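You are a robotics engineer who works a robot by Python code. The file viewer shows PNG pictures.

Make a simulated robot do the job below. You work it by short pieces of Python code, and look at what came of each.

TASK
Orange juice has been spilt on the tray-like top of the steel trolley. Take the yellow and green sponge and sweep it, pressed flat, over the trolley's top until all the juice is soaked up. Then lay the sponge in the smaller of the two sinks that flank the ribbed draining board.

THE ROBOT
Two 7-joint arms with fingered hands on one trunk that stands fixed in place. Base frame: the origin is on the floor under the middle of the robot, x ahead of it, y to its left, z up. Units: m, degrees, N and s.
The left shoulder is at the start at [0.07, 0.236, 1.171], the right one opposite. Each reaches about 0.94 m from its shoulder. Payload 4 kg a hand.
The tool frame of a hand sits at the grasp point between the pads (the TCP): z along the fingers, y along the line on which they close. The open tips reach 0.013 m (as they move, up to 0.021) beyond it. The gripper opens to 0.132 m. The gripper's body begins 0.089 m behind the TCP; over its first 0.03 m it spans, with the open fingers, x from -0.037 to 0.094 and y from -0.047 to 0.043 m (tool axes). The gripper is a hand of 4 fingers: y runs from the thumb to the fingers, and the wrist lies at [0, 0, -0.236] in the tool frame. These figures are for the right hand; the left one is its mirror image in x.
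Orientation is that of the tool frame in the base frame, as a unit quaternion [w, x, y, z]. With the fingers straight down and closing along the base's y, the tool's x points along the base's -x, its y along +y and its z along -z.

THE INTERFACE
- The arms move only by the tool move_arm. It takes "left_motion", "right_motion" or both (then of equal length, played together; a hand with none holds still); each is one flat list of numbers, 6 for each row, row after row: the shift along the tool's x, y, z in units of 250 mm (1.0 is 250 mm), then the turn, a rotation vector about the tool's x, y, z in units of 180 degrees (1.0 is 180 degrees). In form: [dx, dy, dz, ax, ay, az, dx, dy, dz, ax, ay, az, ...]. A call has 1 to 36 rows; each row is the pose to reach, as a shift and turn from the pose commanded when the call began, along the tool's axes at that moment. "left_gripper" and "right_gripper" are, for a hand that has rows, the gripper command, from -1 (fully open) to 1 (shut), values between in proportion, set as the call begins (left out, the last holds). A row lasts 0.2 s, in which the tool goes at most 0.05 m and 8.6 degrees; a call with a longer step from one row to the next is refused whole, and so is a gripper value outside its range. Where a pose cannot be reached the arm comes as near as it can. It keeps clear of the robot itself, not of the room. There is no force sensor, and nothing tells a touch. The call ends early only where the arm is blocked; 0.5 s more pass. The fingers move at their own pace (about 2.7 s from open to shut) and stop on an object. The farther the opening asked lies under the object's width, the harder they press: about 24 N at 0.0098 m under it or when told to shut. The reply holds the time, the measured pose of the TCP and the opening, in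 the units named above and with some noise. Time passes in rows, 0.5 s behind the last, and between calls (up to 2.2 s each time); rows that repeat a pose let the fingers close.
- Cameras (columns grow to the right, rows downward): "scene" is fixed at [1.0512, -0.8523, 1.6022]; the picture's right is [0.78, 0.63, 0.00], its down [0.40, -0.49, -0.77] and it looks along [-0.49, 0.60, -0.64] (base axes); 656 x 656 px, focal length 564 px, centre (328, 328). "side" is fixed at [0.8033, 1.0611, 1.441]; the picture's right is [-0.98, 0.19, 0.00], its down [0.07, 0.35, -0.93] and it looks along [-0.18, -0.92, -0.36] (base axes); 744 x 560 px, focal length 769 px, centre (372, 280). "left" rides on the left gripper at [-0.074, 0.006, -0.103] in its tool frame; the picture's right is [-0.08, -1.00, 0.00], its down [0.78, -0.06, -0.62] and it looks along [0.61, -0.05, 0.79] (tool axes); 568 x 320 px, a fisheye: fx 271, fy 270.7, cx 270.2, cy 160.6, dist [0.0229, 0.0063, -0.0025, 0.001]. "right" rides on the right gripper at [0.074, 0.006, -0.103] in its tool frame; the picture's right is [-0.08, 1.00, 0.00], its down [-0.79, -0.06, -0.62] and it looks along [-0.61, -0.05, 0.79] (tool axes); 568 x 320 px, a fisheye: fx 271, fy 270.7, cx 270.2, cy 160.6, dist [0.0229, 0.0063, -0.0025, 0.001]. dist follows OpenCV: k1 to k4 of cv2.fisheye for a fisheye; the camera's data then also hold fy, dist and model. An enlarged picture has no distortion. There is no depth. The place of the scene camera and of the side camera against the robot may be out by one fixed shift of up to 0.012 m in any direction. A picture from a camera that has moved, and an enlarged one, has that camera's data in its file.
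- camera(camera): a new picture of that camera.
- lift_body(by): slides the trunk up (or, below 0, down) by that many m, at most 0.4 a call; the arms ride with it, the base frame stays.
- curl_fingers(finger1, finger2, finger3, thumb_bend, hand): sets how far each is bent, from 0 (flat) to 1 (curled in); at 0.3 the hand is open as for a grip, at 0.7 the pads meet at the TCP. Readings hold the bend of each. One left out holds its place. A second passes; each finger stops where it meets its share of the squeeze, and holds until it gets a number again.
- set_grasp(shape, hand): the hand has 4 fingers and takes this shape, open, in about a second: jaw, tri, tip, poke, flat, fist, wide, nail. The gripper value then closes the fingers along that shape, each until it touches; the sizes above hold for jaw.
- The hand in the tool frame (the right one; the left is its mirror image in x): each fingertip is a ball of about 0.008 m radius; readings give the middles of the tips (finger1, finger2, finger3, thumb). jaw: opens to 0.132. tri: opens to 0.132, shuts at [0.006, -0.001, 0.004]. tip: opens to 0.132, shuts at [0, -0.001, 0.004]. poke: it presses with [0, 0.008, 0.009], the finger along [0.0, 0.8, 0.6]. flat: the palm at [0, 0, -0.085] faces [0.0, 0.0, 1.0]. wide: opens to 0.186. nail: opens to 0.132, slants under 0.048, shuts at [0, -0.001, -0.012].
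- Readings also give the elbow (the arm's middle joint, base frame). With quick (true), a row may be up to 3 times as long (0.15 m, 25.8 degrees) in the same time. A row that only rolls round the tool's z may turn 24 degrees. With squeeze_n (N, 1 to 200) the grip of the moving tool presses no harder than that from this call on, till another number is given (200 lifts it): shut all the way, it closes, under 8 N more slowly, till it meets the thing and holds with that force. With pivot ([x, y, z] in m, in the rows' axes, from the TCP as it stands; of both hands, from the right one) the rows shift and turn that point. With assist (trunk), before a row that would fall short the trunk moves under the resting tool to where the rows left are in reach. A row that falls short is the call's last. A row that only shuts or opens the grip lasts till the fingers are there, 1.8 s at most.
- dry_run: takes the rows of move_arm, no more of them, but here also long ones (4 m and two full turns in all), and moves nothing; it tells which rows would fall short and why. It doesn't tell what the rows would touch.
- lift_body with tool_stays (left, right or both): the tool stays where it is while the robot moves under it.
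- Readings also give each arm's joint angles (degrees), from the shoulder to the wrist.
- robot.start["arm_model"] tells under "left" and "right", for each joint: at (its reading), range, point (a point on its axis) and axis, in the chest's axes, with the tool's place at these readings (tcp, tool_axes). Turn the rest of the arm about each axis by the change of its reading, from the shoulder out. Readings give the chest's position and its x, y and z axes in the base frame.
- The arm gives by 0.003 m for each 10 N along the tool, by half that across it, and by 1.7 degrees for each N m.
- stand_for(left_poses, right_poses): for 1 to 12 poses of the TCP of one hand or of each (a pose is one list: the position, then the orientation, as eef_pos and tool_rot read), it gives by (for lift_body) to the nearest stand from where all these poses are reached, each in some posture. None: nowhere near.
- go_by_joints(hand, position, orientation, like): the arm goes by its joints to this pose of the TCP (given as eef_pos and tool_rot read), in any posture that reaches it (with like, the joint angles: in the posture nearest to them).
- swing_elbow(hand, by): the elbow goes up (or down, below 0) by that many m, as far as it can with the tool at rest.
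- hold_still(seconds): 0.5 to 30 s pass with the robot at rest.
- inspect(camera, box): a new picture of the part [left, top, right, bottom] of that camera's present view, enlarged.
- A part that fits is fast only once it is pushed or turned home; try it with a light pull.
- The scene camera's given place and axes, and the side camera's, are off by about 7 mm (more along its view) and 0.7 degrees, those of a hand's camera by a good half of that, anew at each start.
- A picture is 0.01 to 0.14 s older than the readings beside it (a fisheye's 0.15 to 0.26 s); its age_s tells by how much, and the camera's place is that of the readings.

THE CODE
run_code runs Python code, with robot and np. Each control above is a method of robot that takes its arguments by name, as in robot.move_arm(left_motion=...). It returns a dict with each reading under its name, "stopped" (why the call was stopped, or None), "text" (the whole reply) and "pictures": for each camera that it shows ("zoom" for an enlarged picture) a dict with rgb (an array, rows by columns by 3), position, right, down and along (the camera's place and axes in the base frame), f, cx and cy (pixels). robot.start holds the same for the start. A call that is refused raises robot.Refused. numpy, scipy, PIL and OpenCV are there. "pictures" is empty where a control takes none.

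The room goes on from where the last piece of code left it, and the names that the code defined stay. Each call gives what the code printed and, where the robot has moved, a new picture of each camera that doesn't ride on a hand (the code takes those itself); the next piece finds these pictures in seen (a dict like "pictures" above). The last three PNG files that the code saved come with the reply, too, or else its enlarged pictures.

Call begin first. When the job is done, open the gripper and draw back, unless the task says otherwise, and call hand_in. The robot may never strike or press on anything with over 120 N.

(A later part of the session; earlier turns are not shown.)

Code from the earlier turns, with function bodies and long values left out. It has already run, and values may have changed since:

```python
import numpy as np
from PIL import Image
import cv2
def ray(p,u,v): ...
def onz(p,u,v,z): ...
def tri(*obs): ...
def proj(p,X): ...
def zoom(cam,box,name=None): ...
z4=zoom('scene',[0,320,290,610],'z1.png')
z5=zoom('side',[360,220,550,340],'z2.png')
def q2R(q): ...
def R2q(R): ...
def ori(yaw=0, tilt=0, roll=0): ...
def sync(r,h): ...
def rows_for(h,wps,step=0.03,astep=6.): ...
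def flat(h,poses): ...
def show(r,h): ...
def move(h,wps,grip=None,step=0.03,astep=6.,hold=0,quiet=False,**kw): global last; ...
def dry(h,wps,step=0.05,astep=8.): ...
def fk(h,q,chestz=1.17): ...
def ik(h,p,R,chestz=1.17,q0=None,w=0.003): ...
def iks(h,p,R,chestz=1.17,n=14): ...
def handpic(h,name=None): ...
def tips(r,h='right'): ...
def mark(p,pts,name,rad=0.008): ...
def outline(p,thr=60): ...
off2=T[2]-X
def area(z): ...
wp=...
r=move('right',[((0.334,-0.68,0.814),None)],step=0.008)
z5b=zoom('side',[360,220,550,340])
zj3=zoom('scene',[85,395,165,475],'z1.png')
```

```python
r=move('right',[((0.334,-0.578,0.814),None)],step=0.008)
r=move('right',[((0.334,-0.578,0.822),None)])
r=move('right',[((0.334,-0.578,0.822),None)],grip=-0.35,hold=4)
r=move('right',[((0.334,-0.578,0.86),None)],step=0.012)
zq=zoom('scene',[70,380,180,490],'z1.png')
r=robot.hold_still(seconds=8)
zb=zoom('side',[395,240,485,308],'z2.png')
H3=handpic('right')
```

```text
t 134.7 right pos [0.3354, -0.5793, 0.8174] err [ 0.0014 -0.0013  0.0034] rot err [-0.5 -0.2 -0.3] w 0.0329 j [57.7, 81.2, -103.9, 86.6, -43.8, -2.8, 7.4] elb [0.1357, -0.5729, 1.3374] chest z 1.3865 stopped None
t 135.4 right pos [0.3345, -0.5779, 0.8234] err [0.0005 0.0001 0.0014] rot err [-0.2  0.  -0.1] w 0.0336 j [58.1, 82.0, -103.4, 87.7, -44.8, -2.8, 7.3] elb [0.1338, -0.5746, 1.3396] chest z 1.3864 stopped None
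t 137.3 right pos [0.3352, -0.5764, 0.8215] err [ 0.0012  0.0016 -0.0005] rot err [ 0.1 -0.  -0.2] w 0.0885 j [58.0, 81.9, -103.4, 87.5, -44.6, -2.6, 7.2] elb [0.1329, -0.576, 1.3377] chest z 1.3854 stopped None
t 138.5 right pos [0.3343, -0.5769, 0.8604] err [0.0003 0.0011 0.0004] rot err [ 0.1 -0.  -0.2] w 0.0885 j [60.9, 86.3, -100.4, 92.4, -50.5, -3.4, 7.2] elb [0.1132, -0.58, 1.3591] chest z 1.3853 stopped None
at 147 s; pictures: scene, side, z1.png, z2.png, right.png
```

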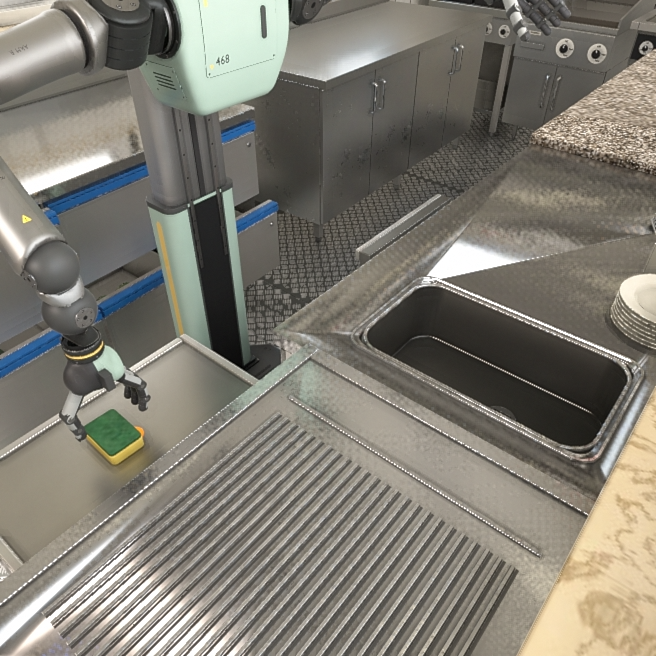

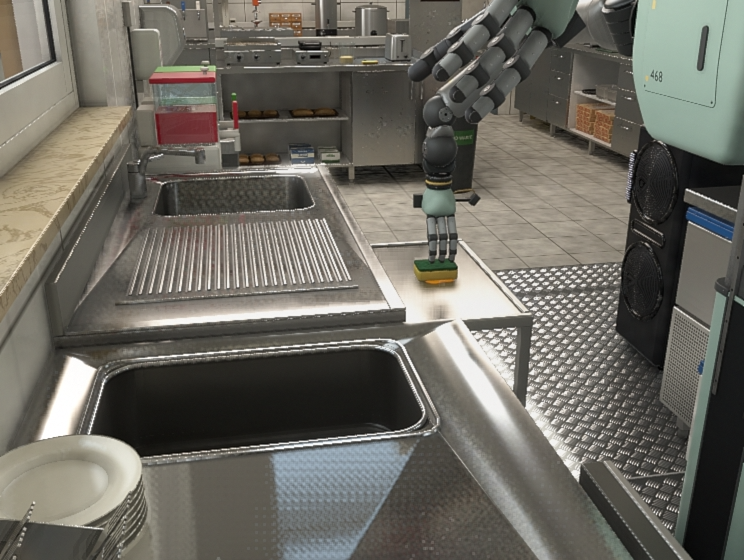

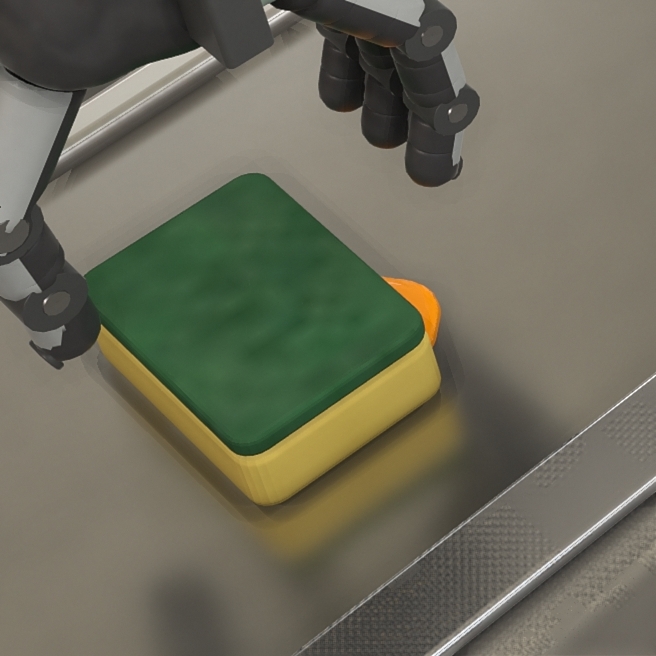

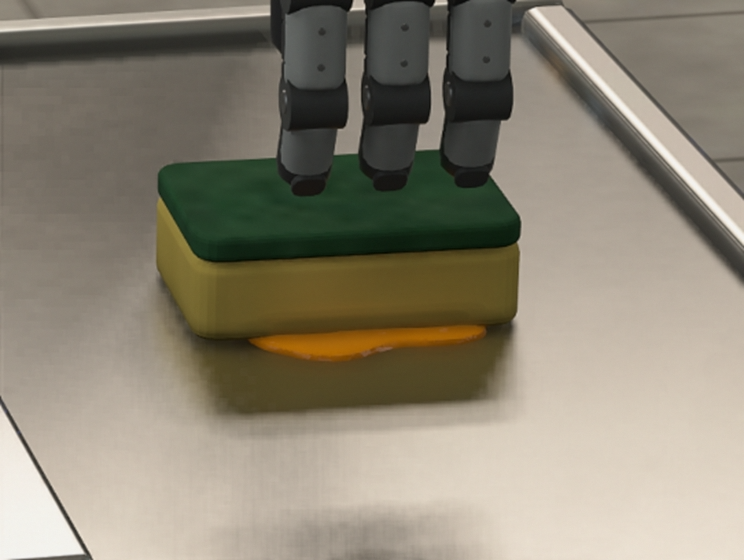

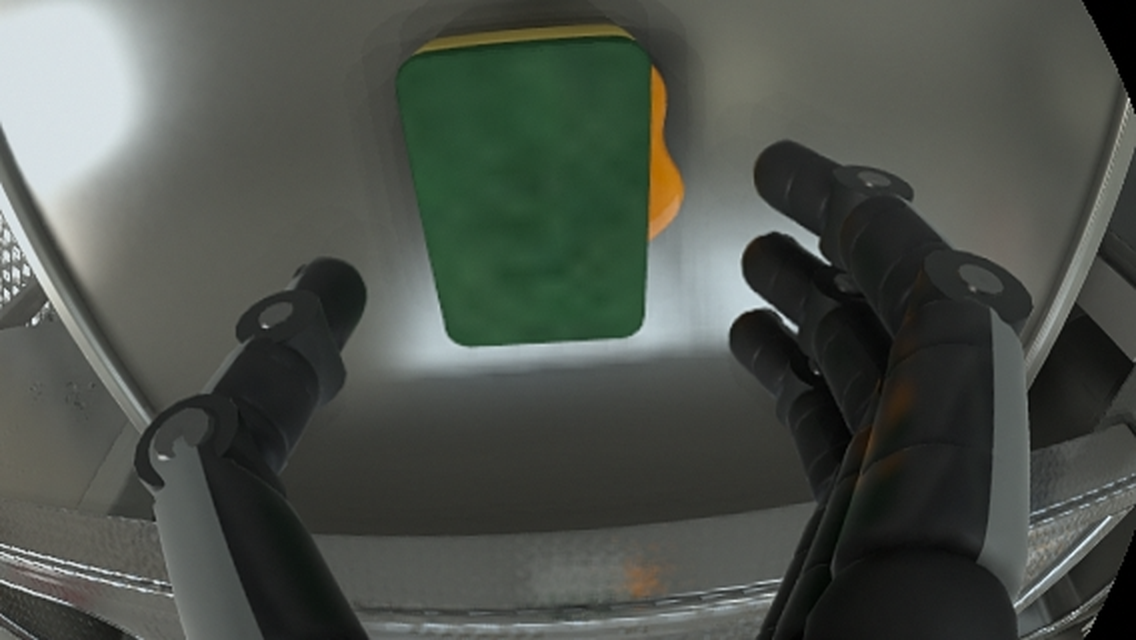

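```python
C=np.array([onz(zq,u,v,0.827)+off2 for u,v in [(253,167),(431,320),(247,452),(76,279)]]);cen=C.mean(0);ax=(C[1]-C[0]+C[2]-C[3]);print(C.round(4),cen,np.degrees(np.arctan2(ax[1],ax[0])))
cx,cy=cen[0],cen[1]
r=move('right',[((cx,cy,0.855),ori(-1,0))],grip=0.68,hold=7)
print(r['right_fingertips'])
for z in (0.841,0.837,0.833,0.829,0.826):
    r=move('right',[((cx,cy,z),None)],step=0.005,hold=1)
print(r['right_fingertips'])
zq=zoom('scene',[70,380,180,490],'z1.png')
zb=zoom('side',[395,240,485,308],'z2.png')
H3=handpic('right')
```

```text
[[ 0.2919 -0.5498  0.8263]
 [ 0.385  -0.5525  0.8263]
 [ 0.3842 -0.6152  0.8263]
 [ 0.2895 -0.6098  0.8263]] [ 0.33764288 -0.58184095  0.8263    ] -2.4840298677627466
t 148.6 right pos [0.3384, -0.5832, 0.8554] err [ 0.0008 -0.0014  0.0004] rot err [ 0.1  0.1 -0. ] w 0.022 j [60.5, 85.2, -100.5, 90.6, -50.0, -2.7, 5.7] elb [0.1203, -0.5763, 1.3488] chest z 1.3854 stopped None
[[0.0225, 0.0172, 0.005], [0.0008, 0.0162, 0.0055], [-0.0232, 0.0167, 0.0052], [0.0003, -0.021, 0.0033]]
t 149.8 right pos [0.3379, -0.581, 0.841] err [0.0003 0.0008 0.    ] rot err [ 0.1  0.1 -0. ] w 0.0223 j [59.0, 83.5, -101.1, 88.7, -47.9, -2.4, 5.7] elb [0.1272, -0.5764, 1.3446] chest z 1.3854 stopped None
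t 150.4 right pos [0.3375, -0.5799, 0.8383] err [-0.0001  0.0019  0.0013] rot err [ 0.1  0.1 -0. ] w 0.0223 j [58.6, 83.2, -101.3, 88.3, -47.4, -2.3, 5.6] elb [0.1269, -0.5774, 1.3453] chest z 1.3854 stopped None
t 150.9 right pos [0.337, -0.5802, 0.8345] err [-0.0006  0.0016  0.0015] rot err [ 0.1 -0.  -0. ] w 0.0224 j [58.3, 82.8, -101.4, 87.9, -47.0, -2.3, 5.6] elb [0.1266, -0.5755, 1.3442] chest z 1.3866 stopped None
t 151.8 right pos [0.3385, -0.5809, 0.8311] err [0.0009 0.0009 0.0021] rot err [ 0.2 -0.  -0.1] w 0.0194 j [57.9, 82.5, -101.5, 87.4, -46.4, -2.1, 5.6] elb [0.1319, -0.5743, 1.3432] chest z 1.3865 stopped None
t 152.3 right pos [0.3386, -0.5805, 0.8294] err [0.001  0.0013 0.0034] rot err [ 0.2 -0.  -0.1] w 0.0211 j [57.7, 82.2, -101.6, 87.0, -46.1, -2.0, 5.6] elb [0.1319, -0.5757, 1.339] chest z 1.3868 stopped None
[[0.0237, 0.0178, 0.0046], [-0.0001, 0.0176, 0.0046], [-0.022, 0.0185, 0.0051], [0.0009, -0.0197, 0.0036]]
at 152 s; pictures: scene, side, z1.png, z2.png, right.png
```

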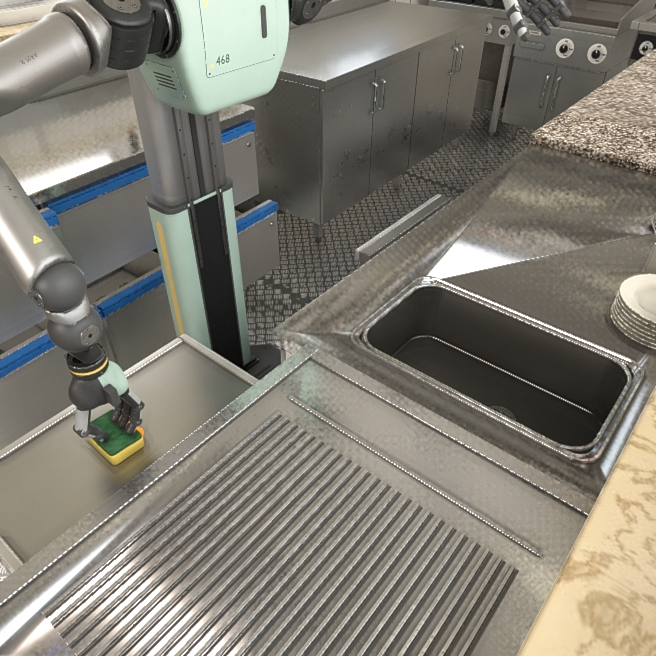

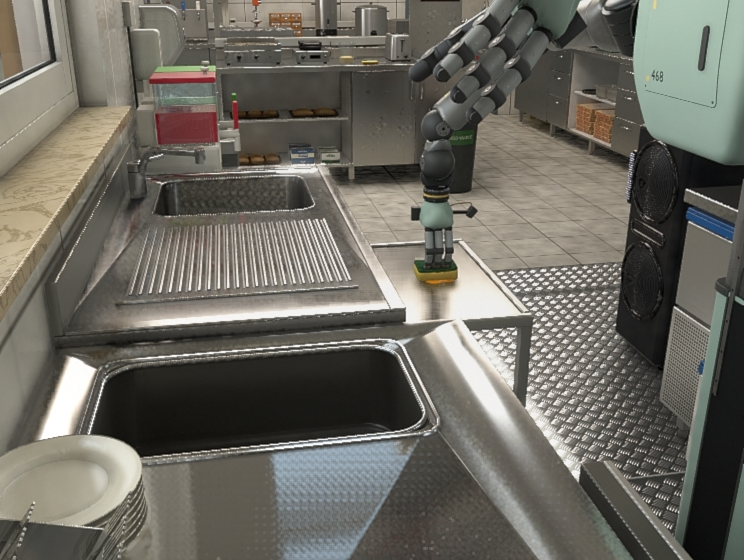

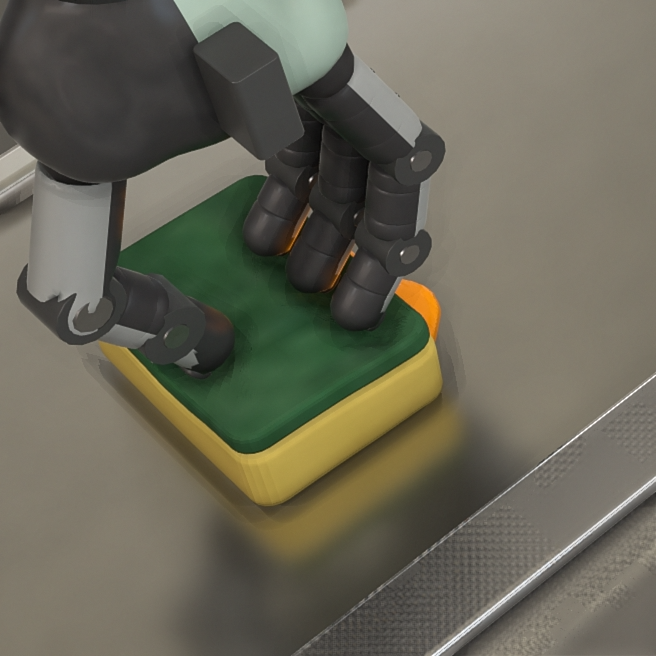

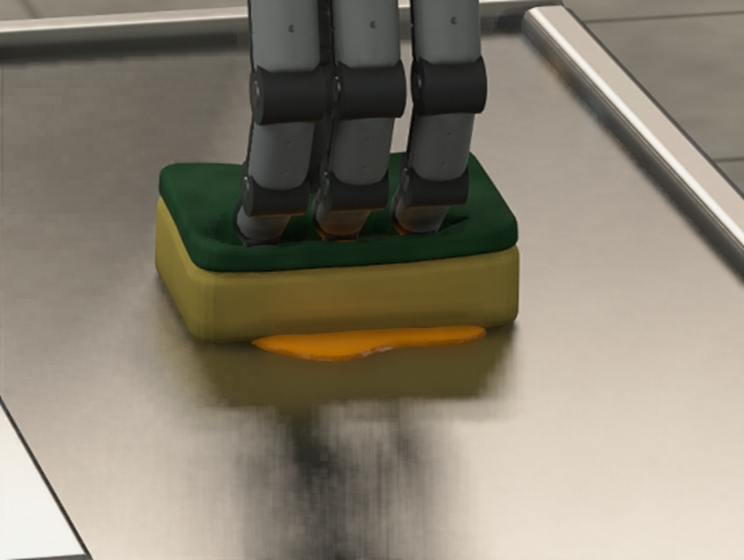

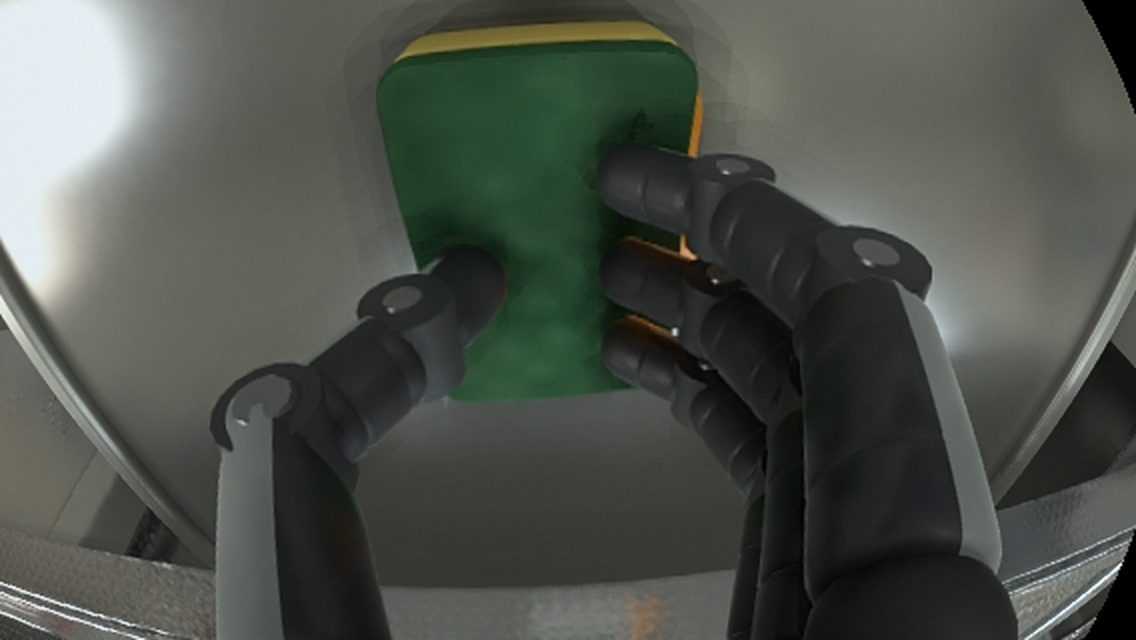

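```python
r=move('right',[((cx-0.003,cy-0.04,0.826),None)],step=0.008)
r=move('right',[((cx-0.003,-0.46,0.826),None)],step=0.008)
print(r['right_fingertips'])
zj3=zoom('scene',[70,350,210,490],'z1.png');print(area(zj3))
zb=zoom('side',[405,250,495,318],'z2.png')
H3=handpic('right')
```

```text
t 154.0 right pos [0.3369, -0.616, 0.831] err [0.0023 0.0058 0.005 ] rot err [ 0.5 -0.   0.1] w 0.0199 j [57.0, 81.9, -101.2, 80.1, -45.7, 3.0, 0.6] elb [0.1334, -0.5787, 1.3387] chest z 1.3869 stopped None
t 158.6 right pos [0.3357, -0.4607, 0.8285] err [ 0.0011 -0.0007  0.0025] rot err [-0.3 -0.1 -0.3] w 0.0184 j [62.2, 78.7, -106.5, 104.6, -48.1, -15.5, 22.0] elb [0.1518, -0.5702, 1.3323] chest z 1.3833 stopped None
[[0.0232, 0.0144, 0.0034], [-0.0005, 0.015, 0.0052], [-0.023, 0.0147, 0.0041], [0.0009, -0.0197, 0.0036]]
(14758, array([251.3, 162.8,  39.4]))
at 159 s; pictures: scene, side, z1.png, z2.png, right.png
```

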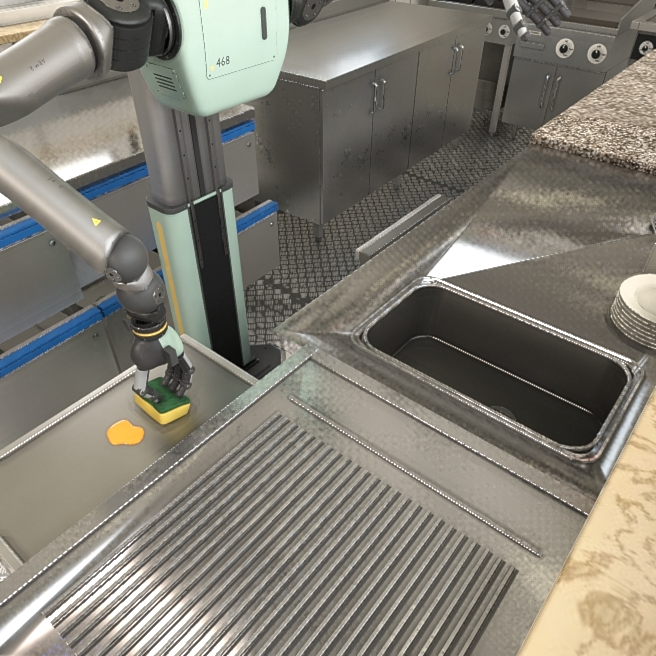

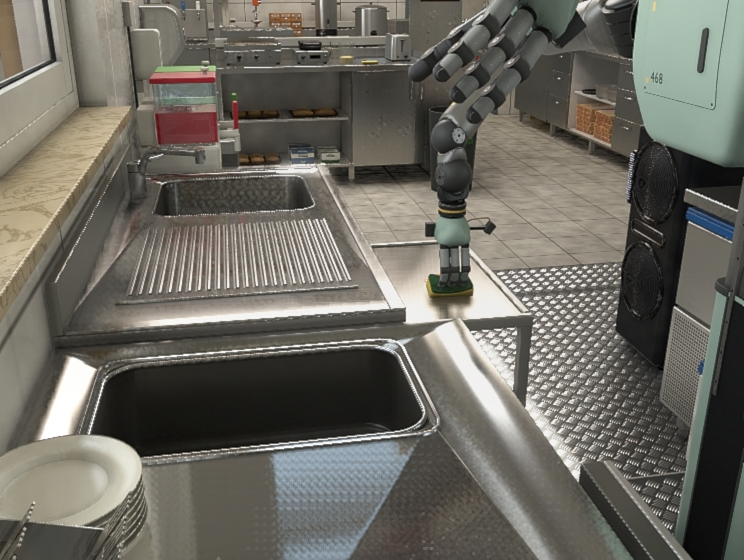

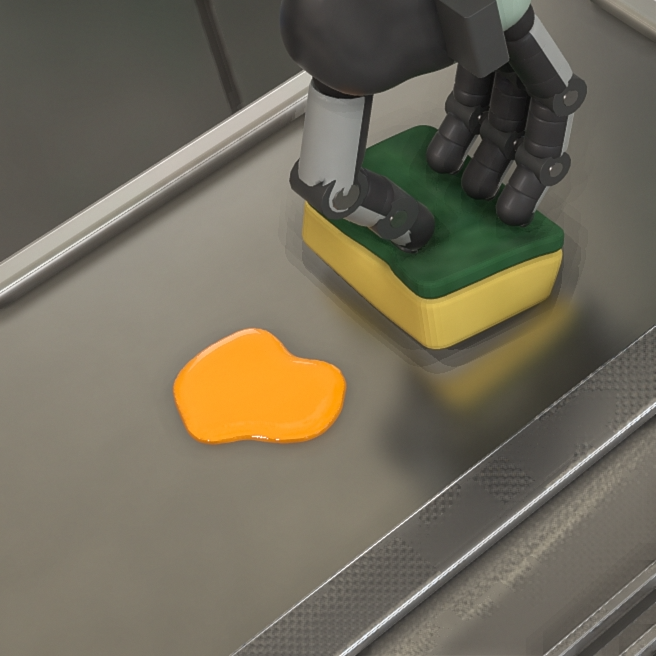

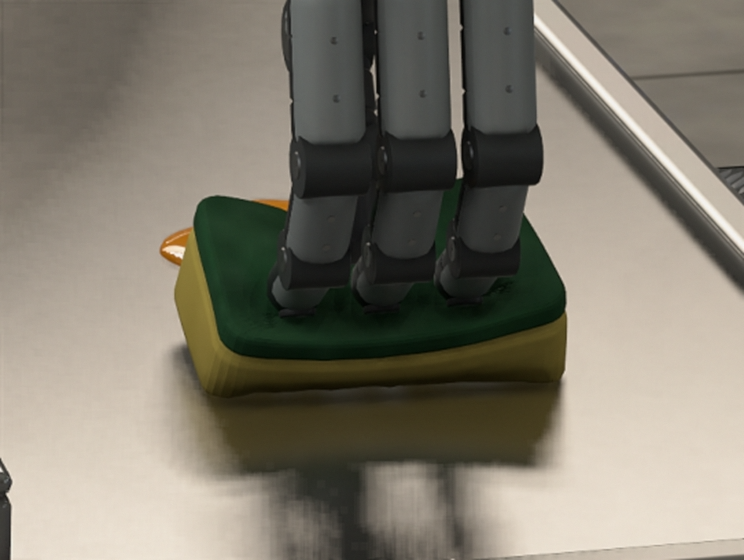

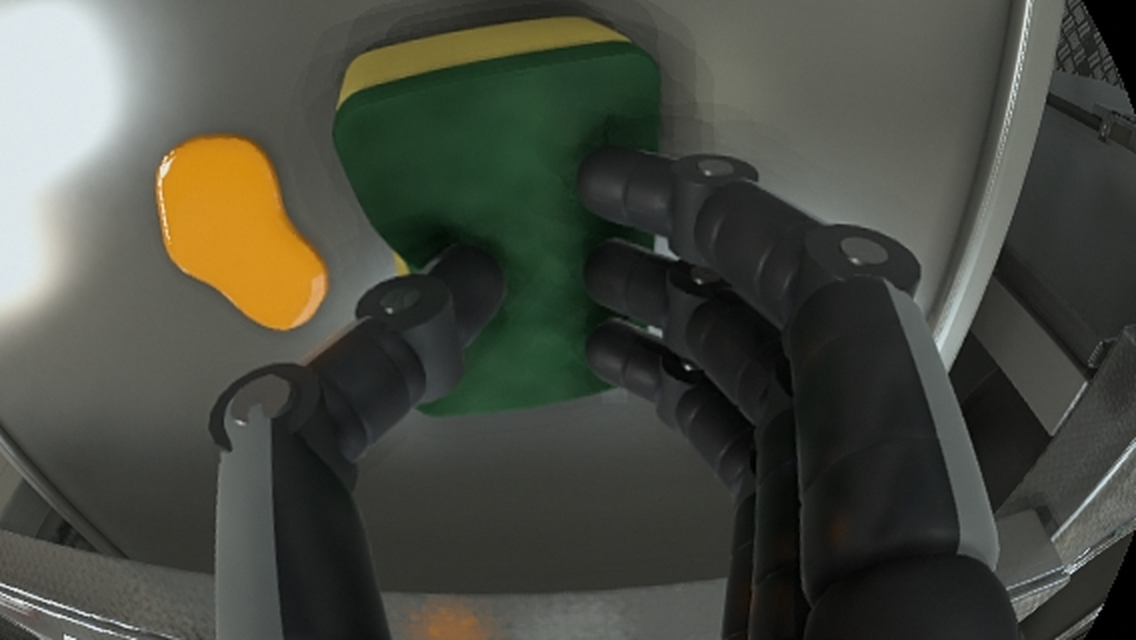

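```python
r=move('right',[((cx-0.003,-0.555,0.826),None)],step=0.008)
r=move('right',[((cx-0.003,-0.555,0.86),None)],step=0.008,hold=2)
zq=zoom('scene',[70,370,190,490],'z1.png')
zb=zoom('side',[395,240,485,308],'z2.png')
H3=handpic('right')
```

```text
t 161.4 right pos [0.3364, -0.5517, 0.8301] err [0.0018 0.0033 0.0041] rot err [ 0.5 -0.1 -0. ] w 0.0184 j [60.9, 82.6, -104.9, 92.3, -46.1, -4.7, 9.1] elb [0.1316, -0.5767, 1.3402] chest z 1.3841 stopped None
t 162.9 right pos [0.3349, -0.5543, 0.86] err [0.0003 0.0007 0.    ] rot err [ 0.1 -0.  -0. ] w 0.0207 j [63.2, 86.0, -102.4, 96.2, -51.1, -5.7, 9.4] elb [0.1147, -0.5816, 1.353] chest z 1.3834 stopped None
at 163 s; pictures: scene, side, z1.png, z2.png, right.png
```

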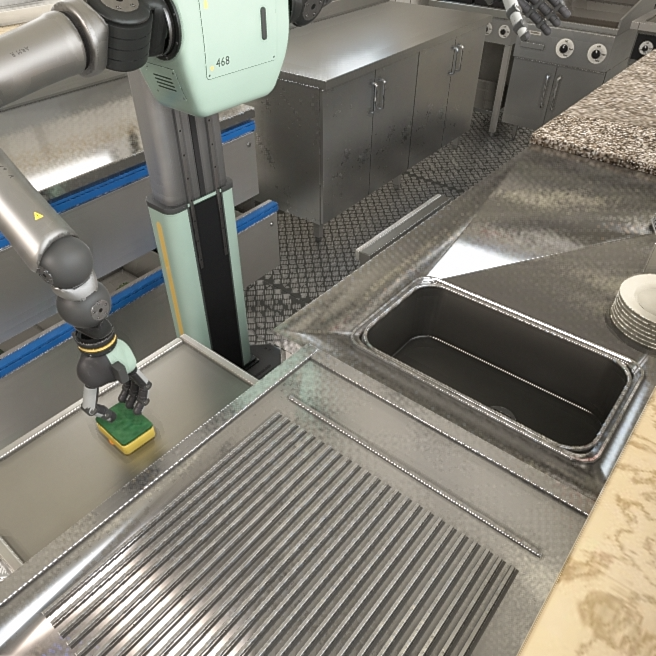

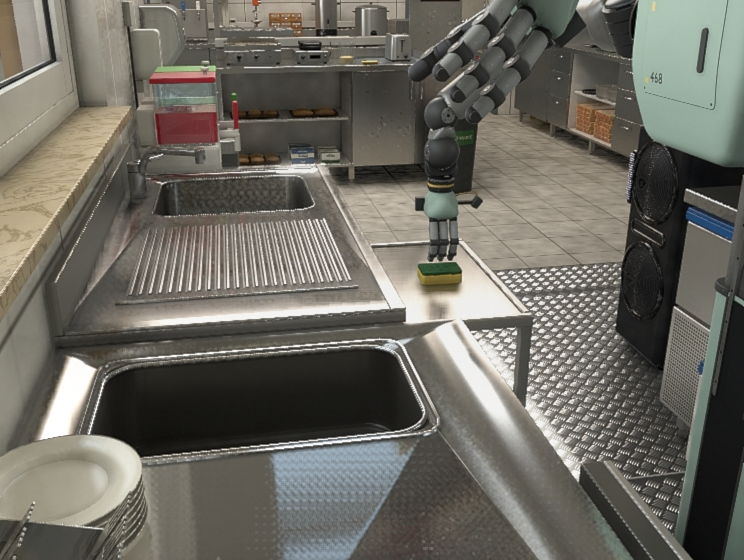

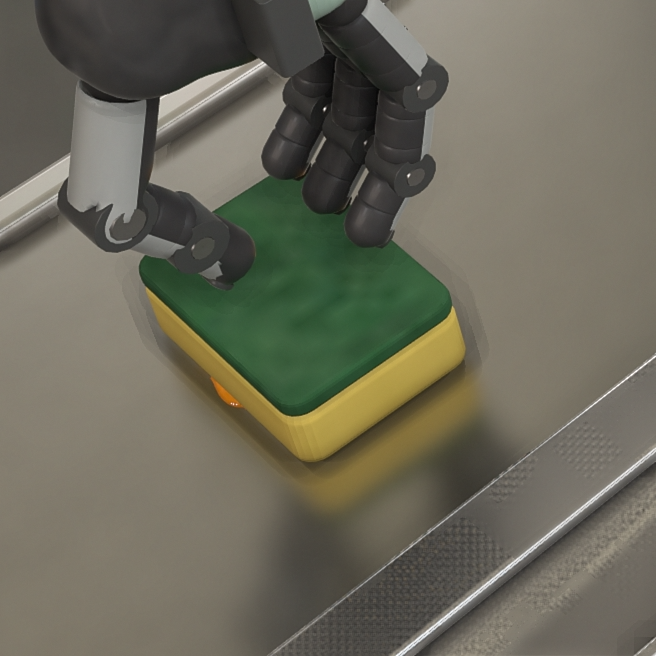

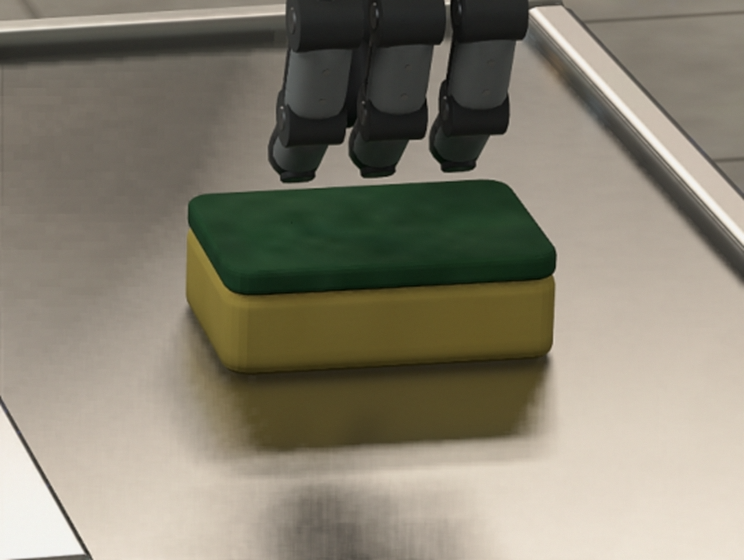

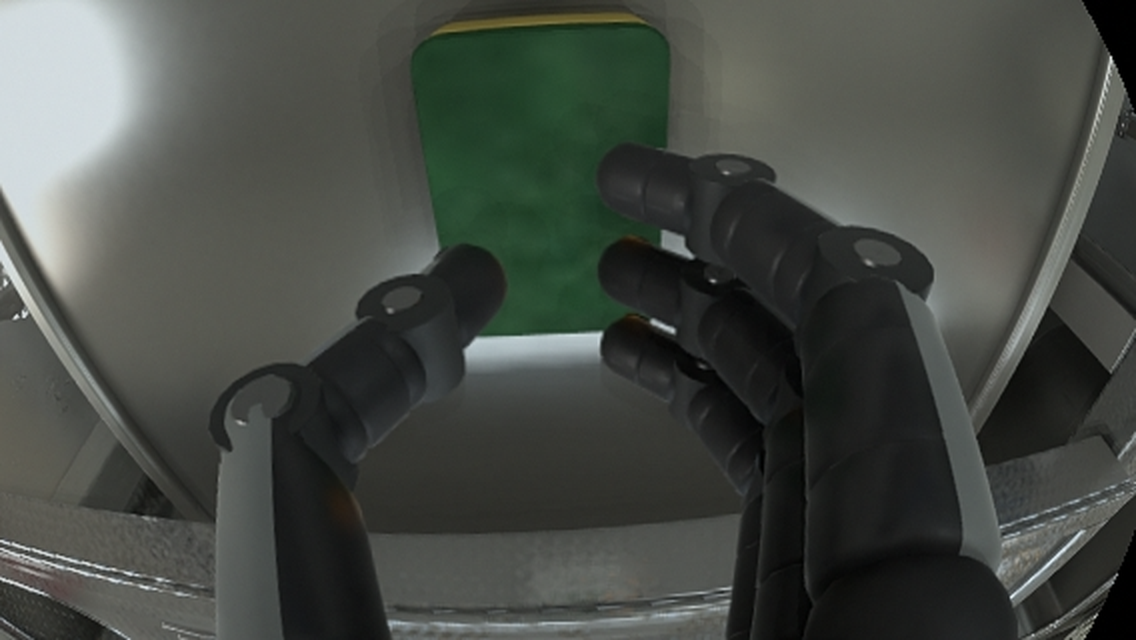

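```python
r=move('right',[((0.334,-0.556,0.840),None)],step=0.01)
r=move('right',[((0.334,-0.556,0.820),None)],step=0.004,hold=2)
r=move('right',[((0.29,-0.563,0.820),None)],step=0.006)
zb=zoom('side',[400,240,490,308],'z2.png')
r=move('right',[((0.39,-0.563,0.820),None),((0.29,-0.563,0.820),None),((0.43,-0.563,0.820),None)],step=0.01)
print(r['right_fingertips'])
zq=zoom('scene',[70,370,210,510],'z1.png');print(area(zq))
zb=zoom('side',[375,240,465,308],'z3.png')
```

```text
t 164.0 right pos [0.3334, -0.5536, 0.8409] err [-0.0006  0.0024  0.0009] rot err [ 0.1  0.1 -0. ] w 0.0207 j [61.0, 84.1, -103.4, 93.9, -47.9, -5.5, 9.2] elb [0.1238, -0.5794, 1.3465] chest z 1.3834 stopped None
t 165.9 right pos [0.3346, -0.5542, 0.8261] err [0.0006 0.0018 0.0061] rot err [ 0.2 -0.1 -0. ] w 0.0207 j [59.4, 82.1, -103.8, 91.5, -45.7, -4.9, 9.0] elb [0.1337, -0.5767, 1.3375] chest z 1.3839 stopped None
t 168.0 right pos [0.2973, -0.5607, 0.8261] err [0.0073 0.0023 0.0061] rot err [ 0.2 -0.7 -0. ] w 0.0229 j [56.3, 87.3, -104.7, 96.1, -41.1, -5.8, 7.3] elb [0.1046, -0.582, 1.3495] chest z 1.3846 stopped None
t 175.3 right pos [0.4261, -0.5609, 0.8255] err [-0.0039  0.0021  0.0055] rot err [ 0.   0.5 -0. ] w 0.0208 j [63.8, 68.8, -102.7, 73.0, -52.1, 1.4, 6.8] elb [0.2062, -0.55, 1.3134] chest z 1.3874 stopped None
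[[0.0225, 0.0189, 0.0046], [0.0001, 0.019, 0.0049], [-0.0231, 0.0174, 0.0058], [-0.0002, -0.0203, 0.0037]]
(3713, array([223.4, 139.3,  39.5]))
at 175 s; pictures: scene, side, z2.png, z1.png, z3.png
```

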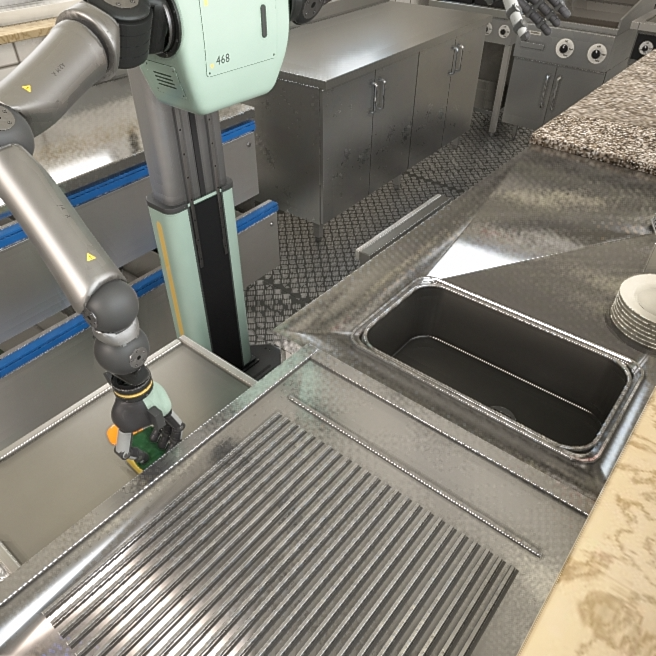

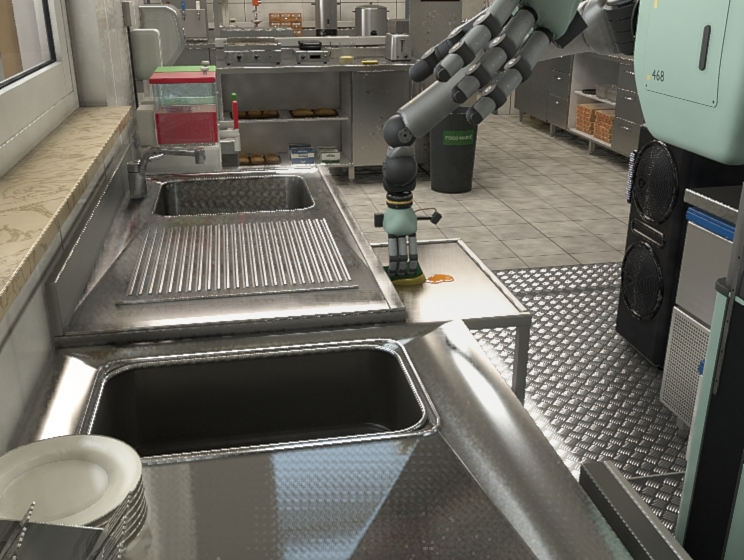

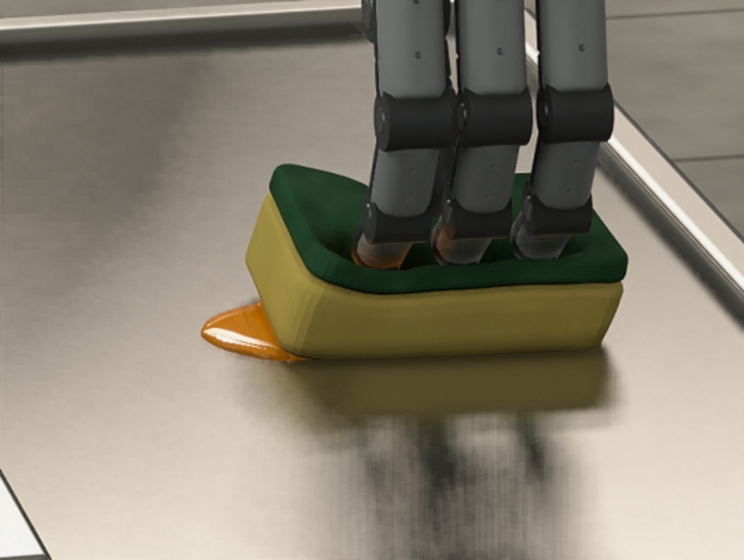

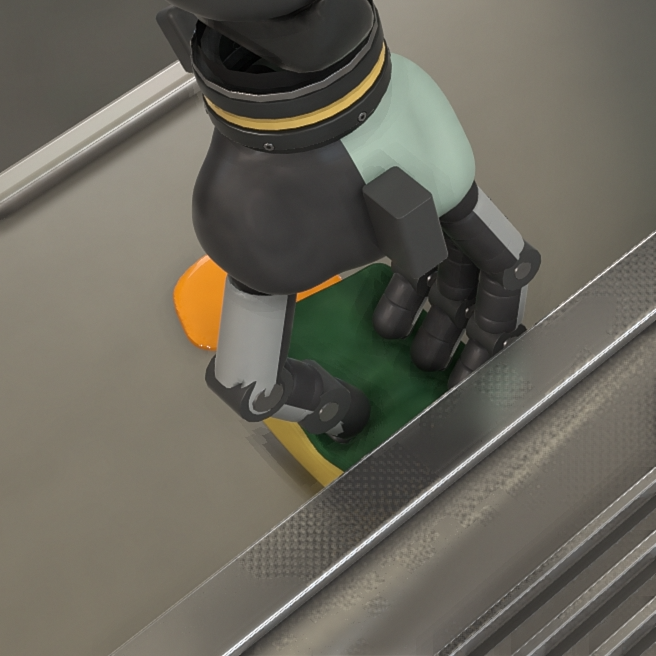

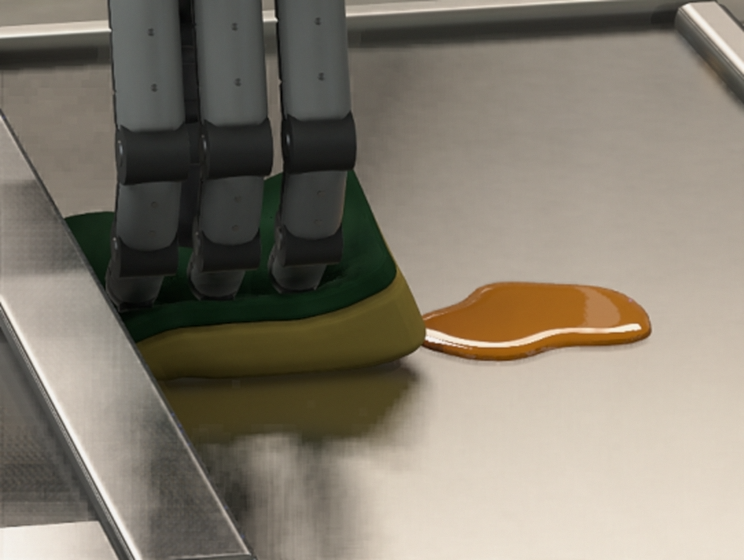

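```python
r=move('right',[((0.425,-0.563,0.832),None)],step=0.004)
r=move('right',[((0.42,-0.563,0.87),None)],step=0.01)
z4b=zoom('scene',[0,320,290,610]);z5b=zoom('side',[360,220,550,340])
def blend(a,b):
    ga=a['rgb'].mean(2);gb=b['rgb'].mean(2);return np.dstack([ga,gb,gb]).astype(np.uint8)
Image.fromarray(blend(z4,z4b)).resize((984,984)).save('z1.png');Image.fromarray(blend(z5,z5b)).resize((1116,840)).save('z2.png')
H3=handpic('right')
```

```text
t 176.6 right pos [0.4259, -0.5637, 0.8341] err [ 0.0009 -0.0007  0.0021] rot err [ 0.1  0.2 -0. ] w 0.0208 j [64.5, 70.5, -102.2, 75.3, -52.8, 0.7, 7.0] elb [0.1988, -0.5573, 1.3206] chest z 1.387 stopped None
t 177.9 right pos [0.4198, -0.5607, 0.8698] err [-0.0002  0.0023 -0.0002] rot err [ 0.1 -0.  -0.1] w 0.0195 j [67.5, 74.9, -100.2, 81.6, -57.5, -1.2, 7.9] elb [0.1794, -0.5578, 1.3345] chest z 1.3865 stopped None
at 178 s; pictures: scene, side, z1.png, z2.png, right.png
```

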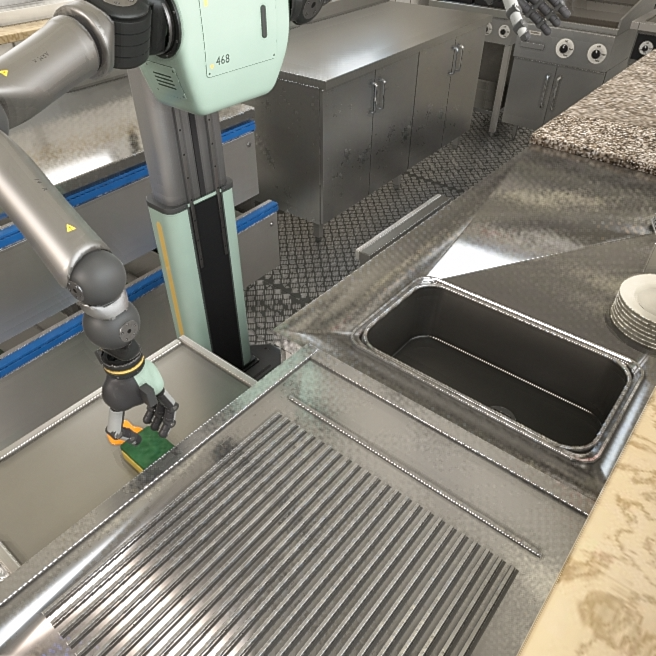

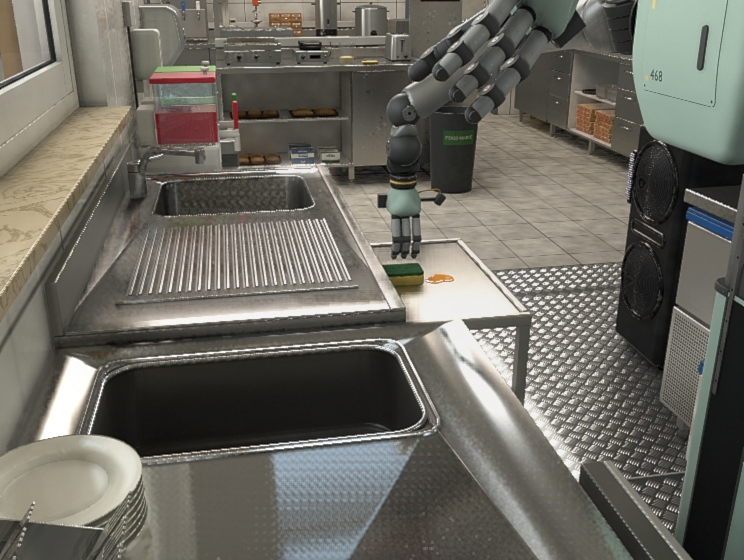

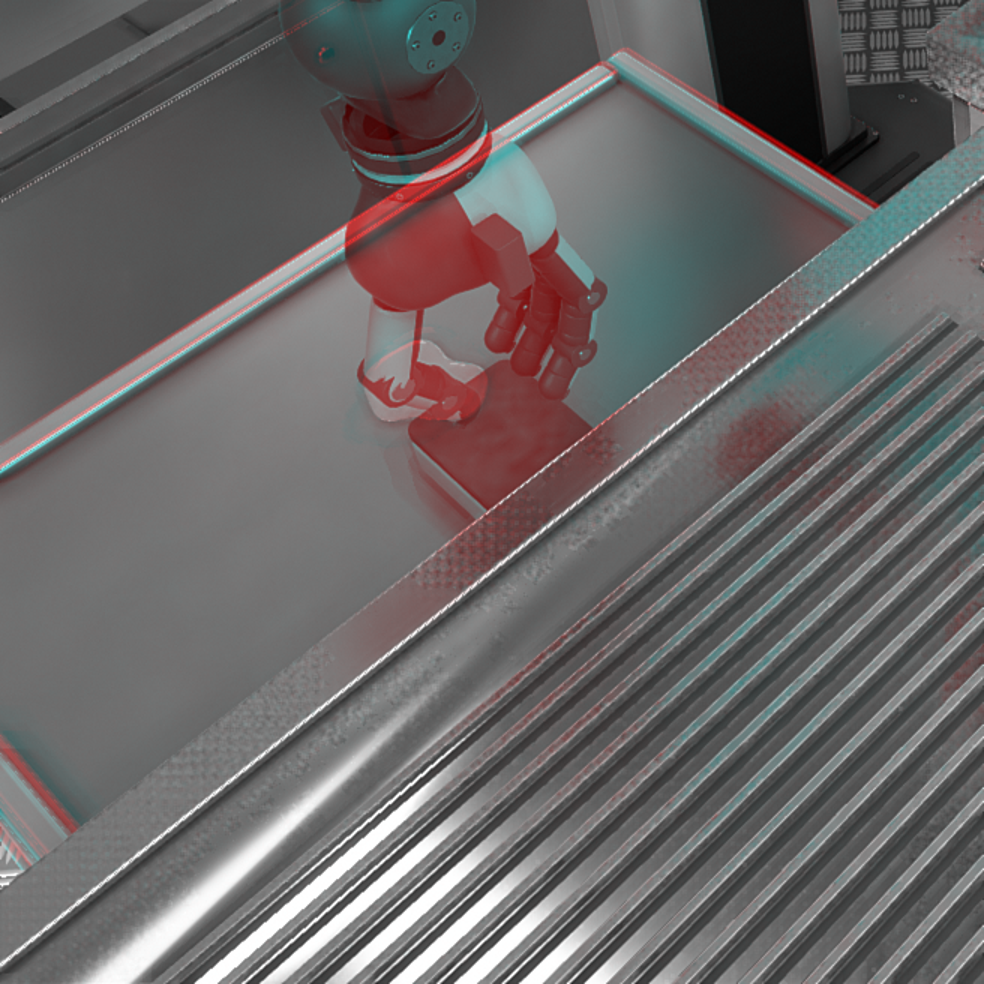

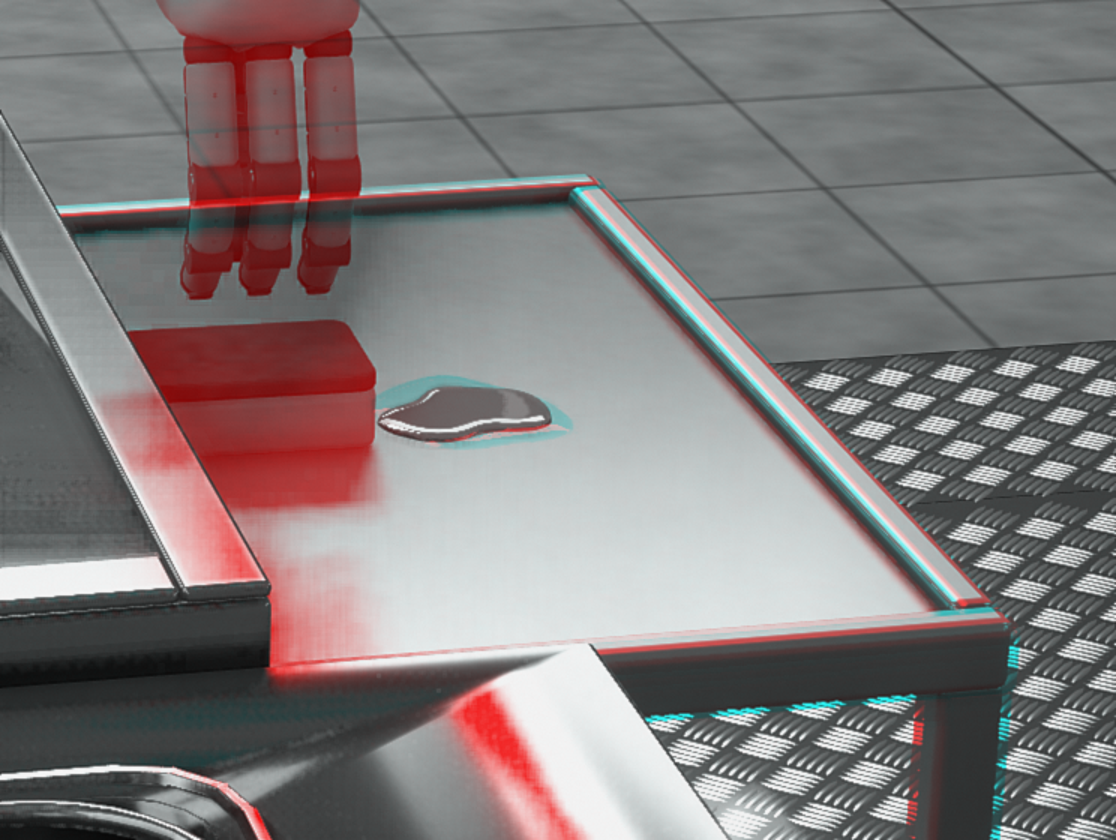

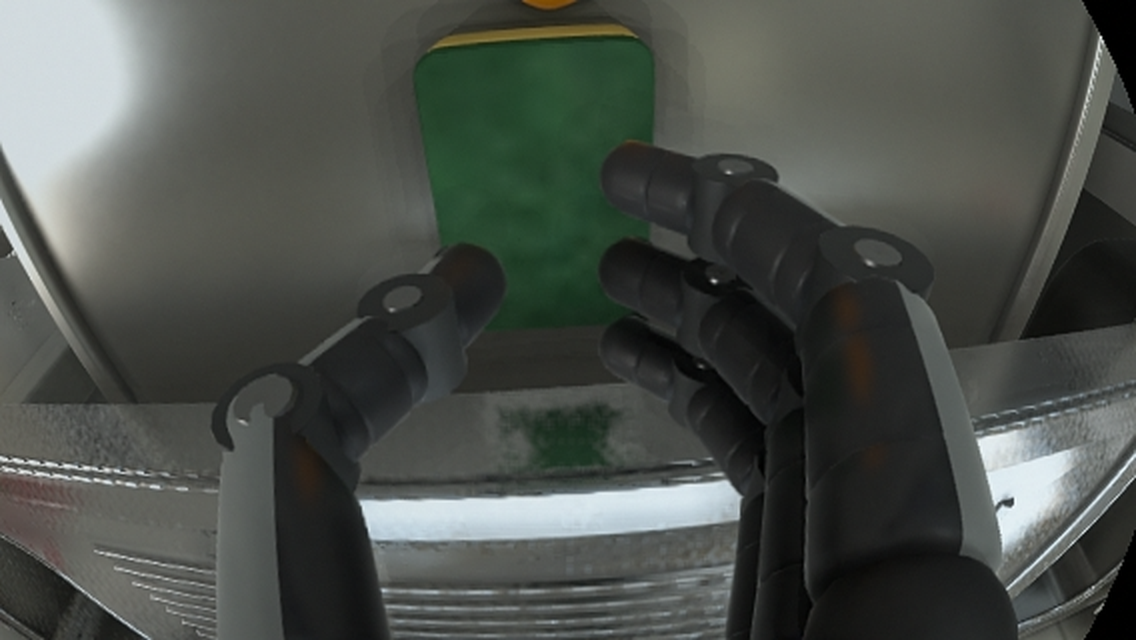

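```python
def green_corners(p,z=0.8265):
    a=p['rgb'].astype(int);m=((a[...,1]-a[...,0])>15)&((a[...,1]-a[...,2])>10)&(a[...,0]<100)
    m=cv2.morphologyEx(m.astype(np.uint8),cv2.MORPH_OPEN,np.ones((3,3)))
    c=max(cv2.findContours(m,cv2.RETR_EXTERNAL,cv2.CHAIN_APPROX_NONE)[0],key=cv2.contourArea)[:,0,:]
    P_=np.array([onz(p,u,v,z)[:2] for u,v in c[::2]],np.float32)
    return cv2.minAreaRect(P_*1000)
r=move('right',[((0.415,-0.563,0.87),None)],grip=-0.4,hold=5)
H3=handpic('right');print(green_corners(H3))
r=move('right',[((0.414,-0.563,0.819),None)],step=0.01)
H4=handpic('right','z1.png');print(green_corners(H4))
```

```text
t 179.6 right pos [0.4155, -0.5606, 0.8697] err [ 0.0005  0.0024 -0.0003] rot err [ 0.1 -0.  -0.1] w 0.0904 j [67.4, 75.7, -100.1, 82.5, -57.5, -1.4, 8.0] elb [0.178, -0.565, 1.3379] chest z 1.3865 stopped None
((413.2177734375, -558.8735961914062), (64.44888305664062, 93.97682189941406), 88.31948852539062)
t 181.2 right pos [0.4139, -0.5632, 0.8184] err [-0.0001 -0.0002 -0.0006] rot err [ 0.1  0.1 -0. ] w 0.0916 j [61.4, 70.7, -101.3, 75.6, -50.5, 0.1, 6.9] elb [0.1896, -0.5557, 1.3146] chest z 1.3865 stopped None
((413.4696350097656, -559.7614135742188), (63.77781677246094, 94.29376220703125), 88.06330108642578)
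at 181 s; pictures: scene, side, right.png, z1.png
```

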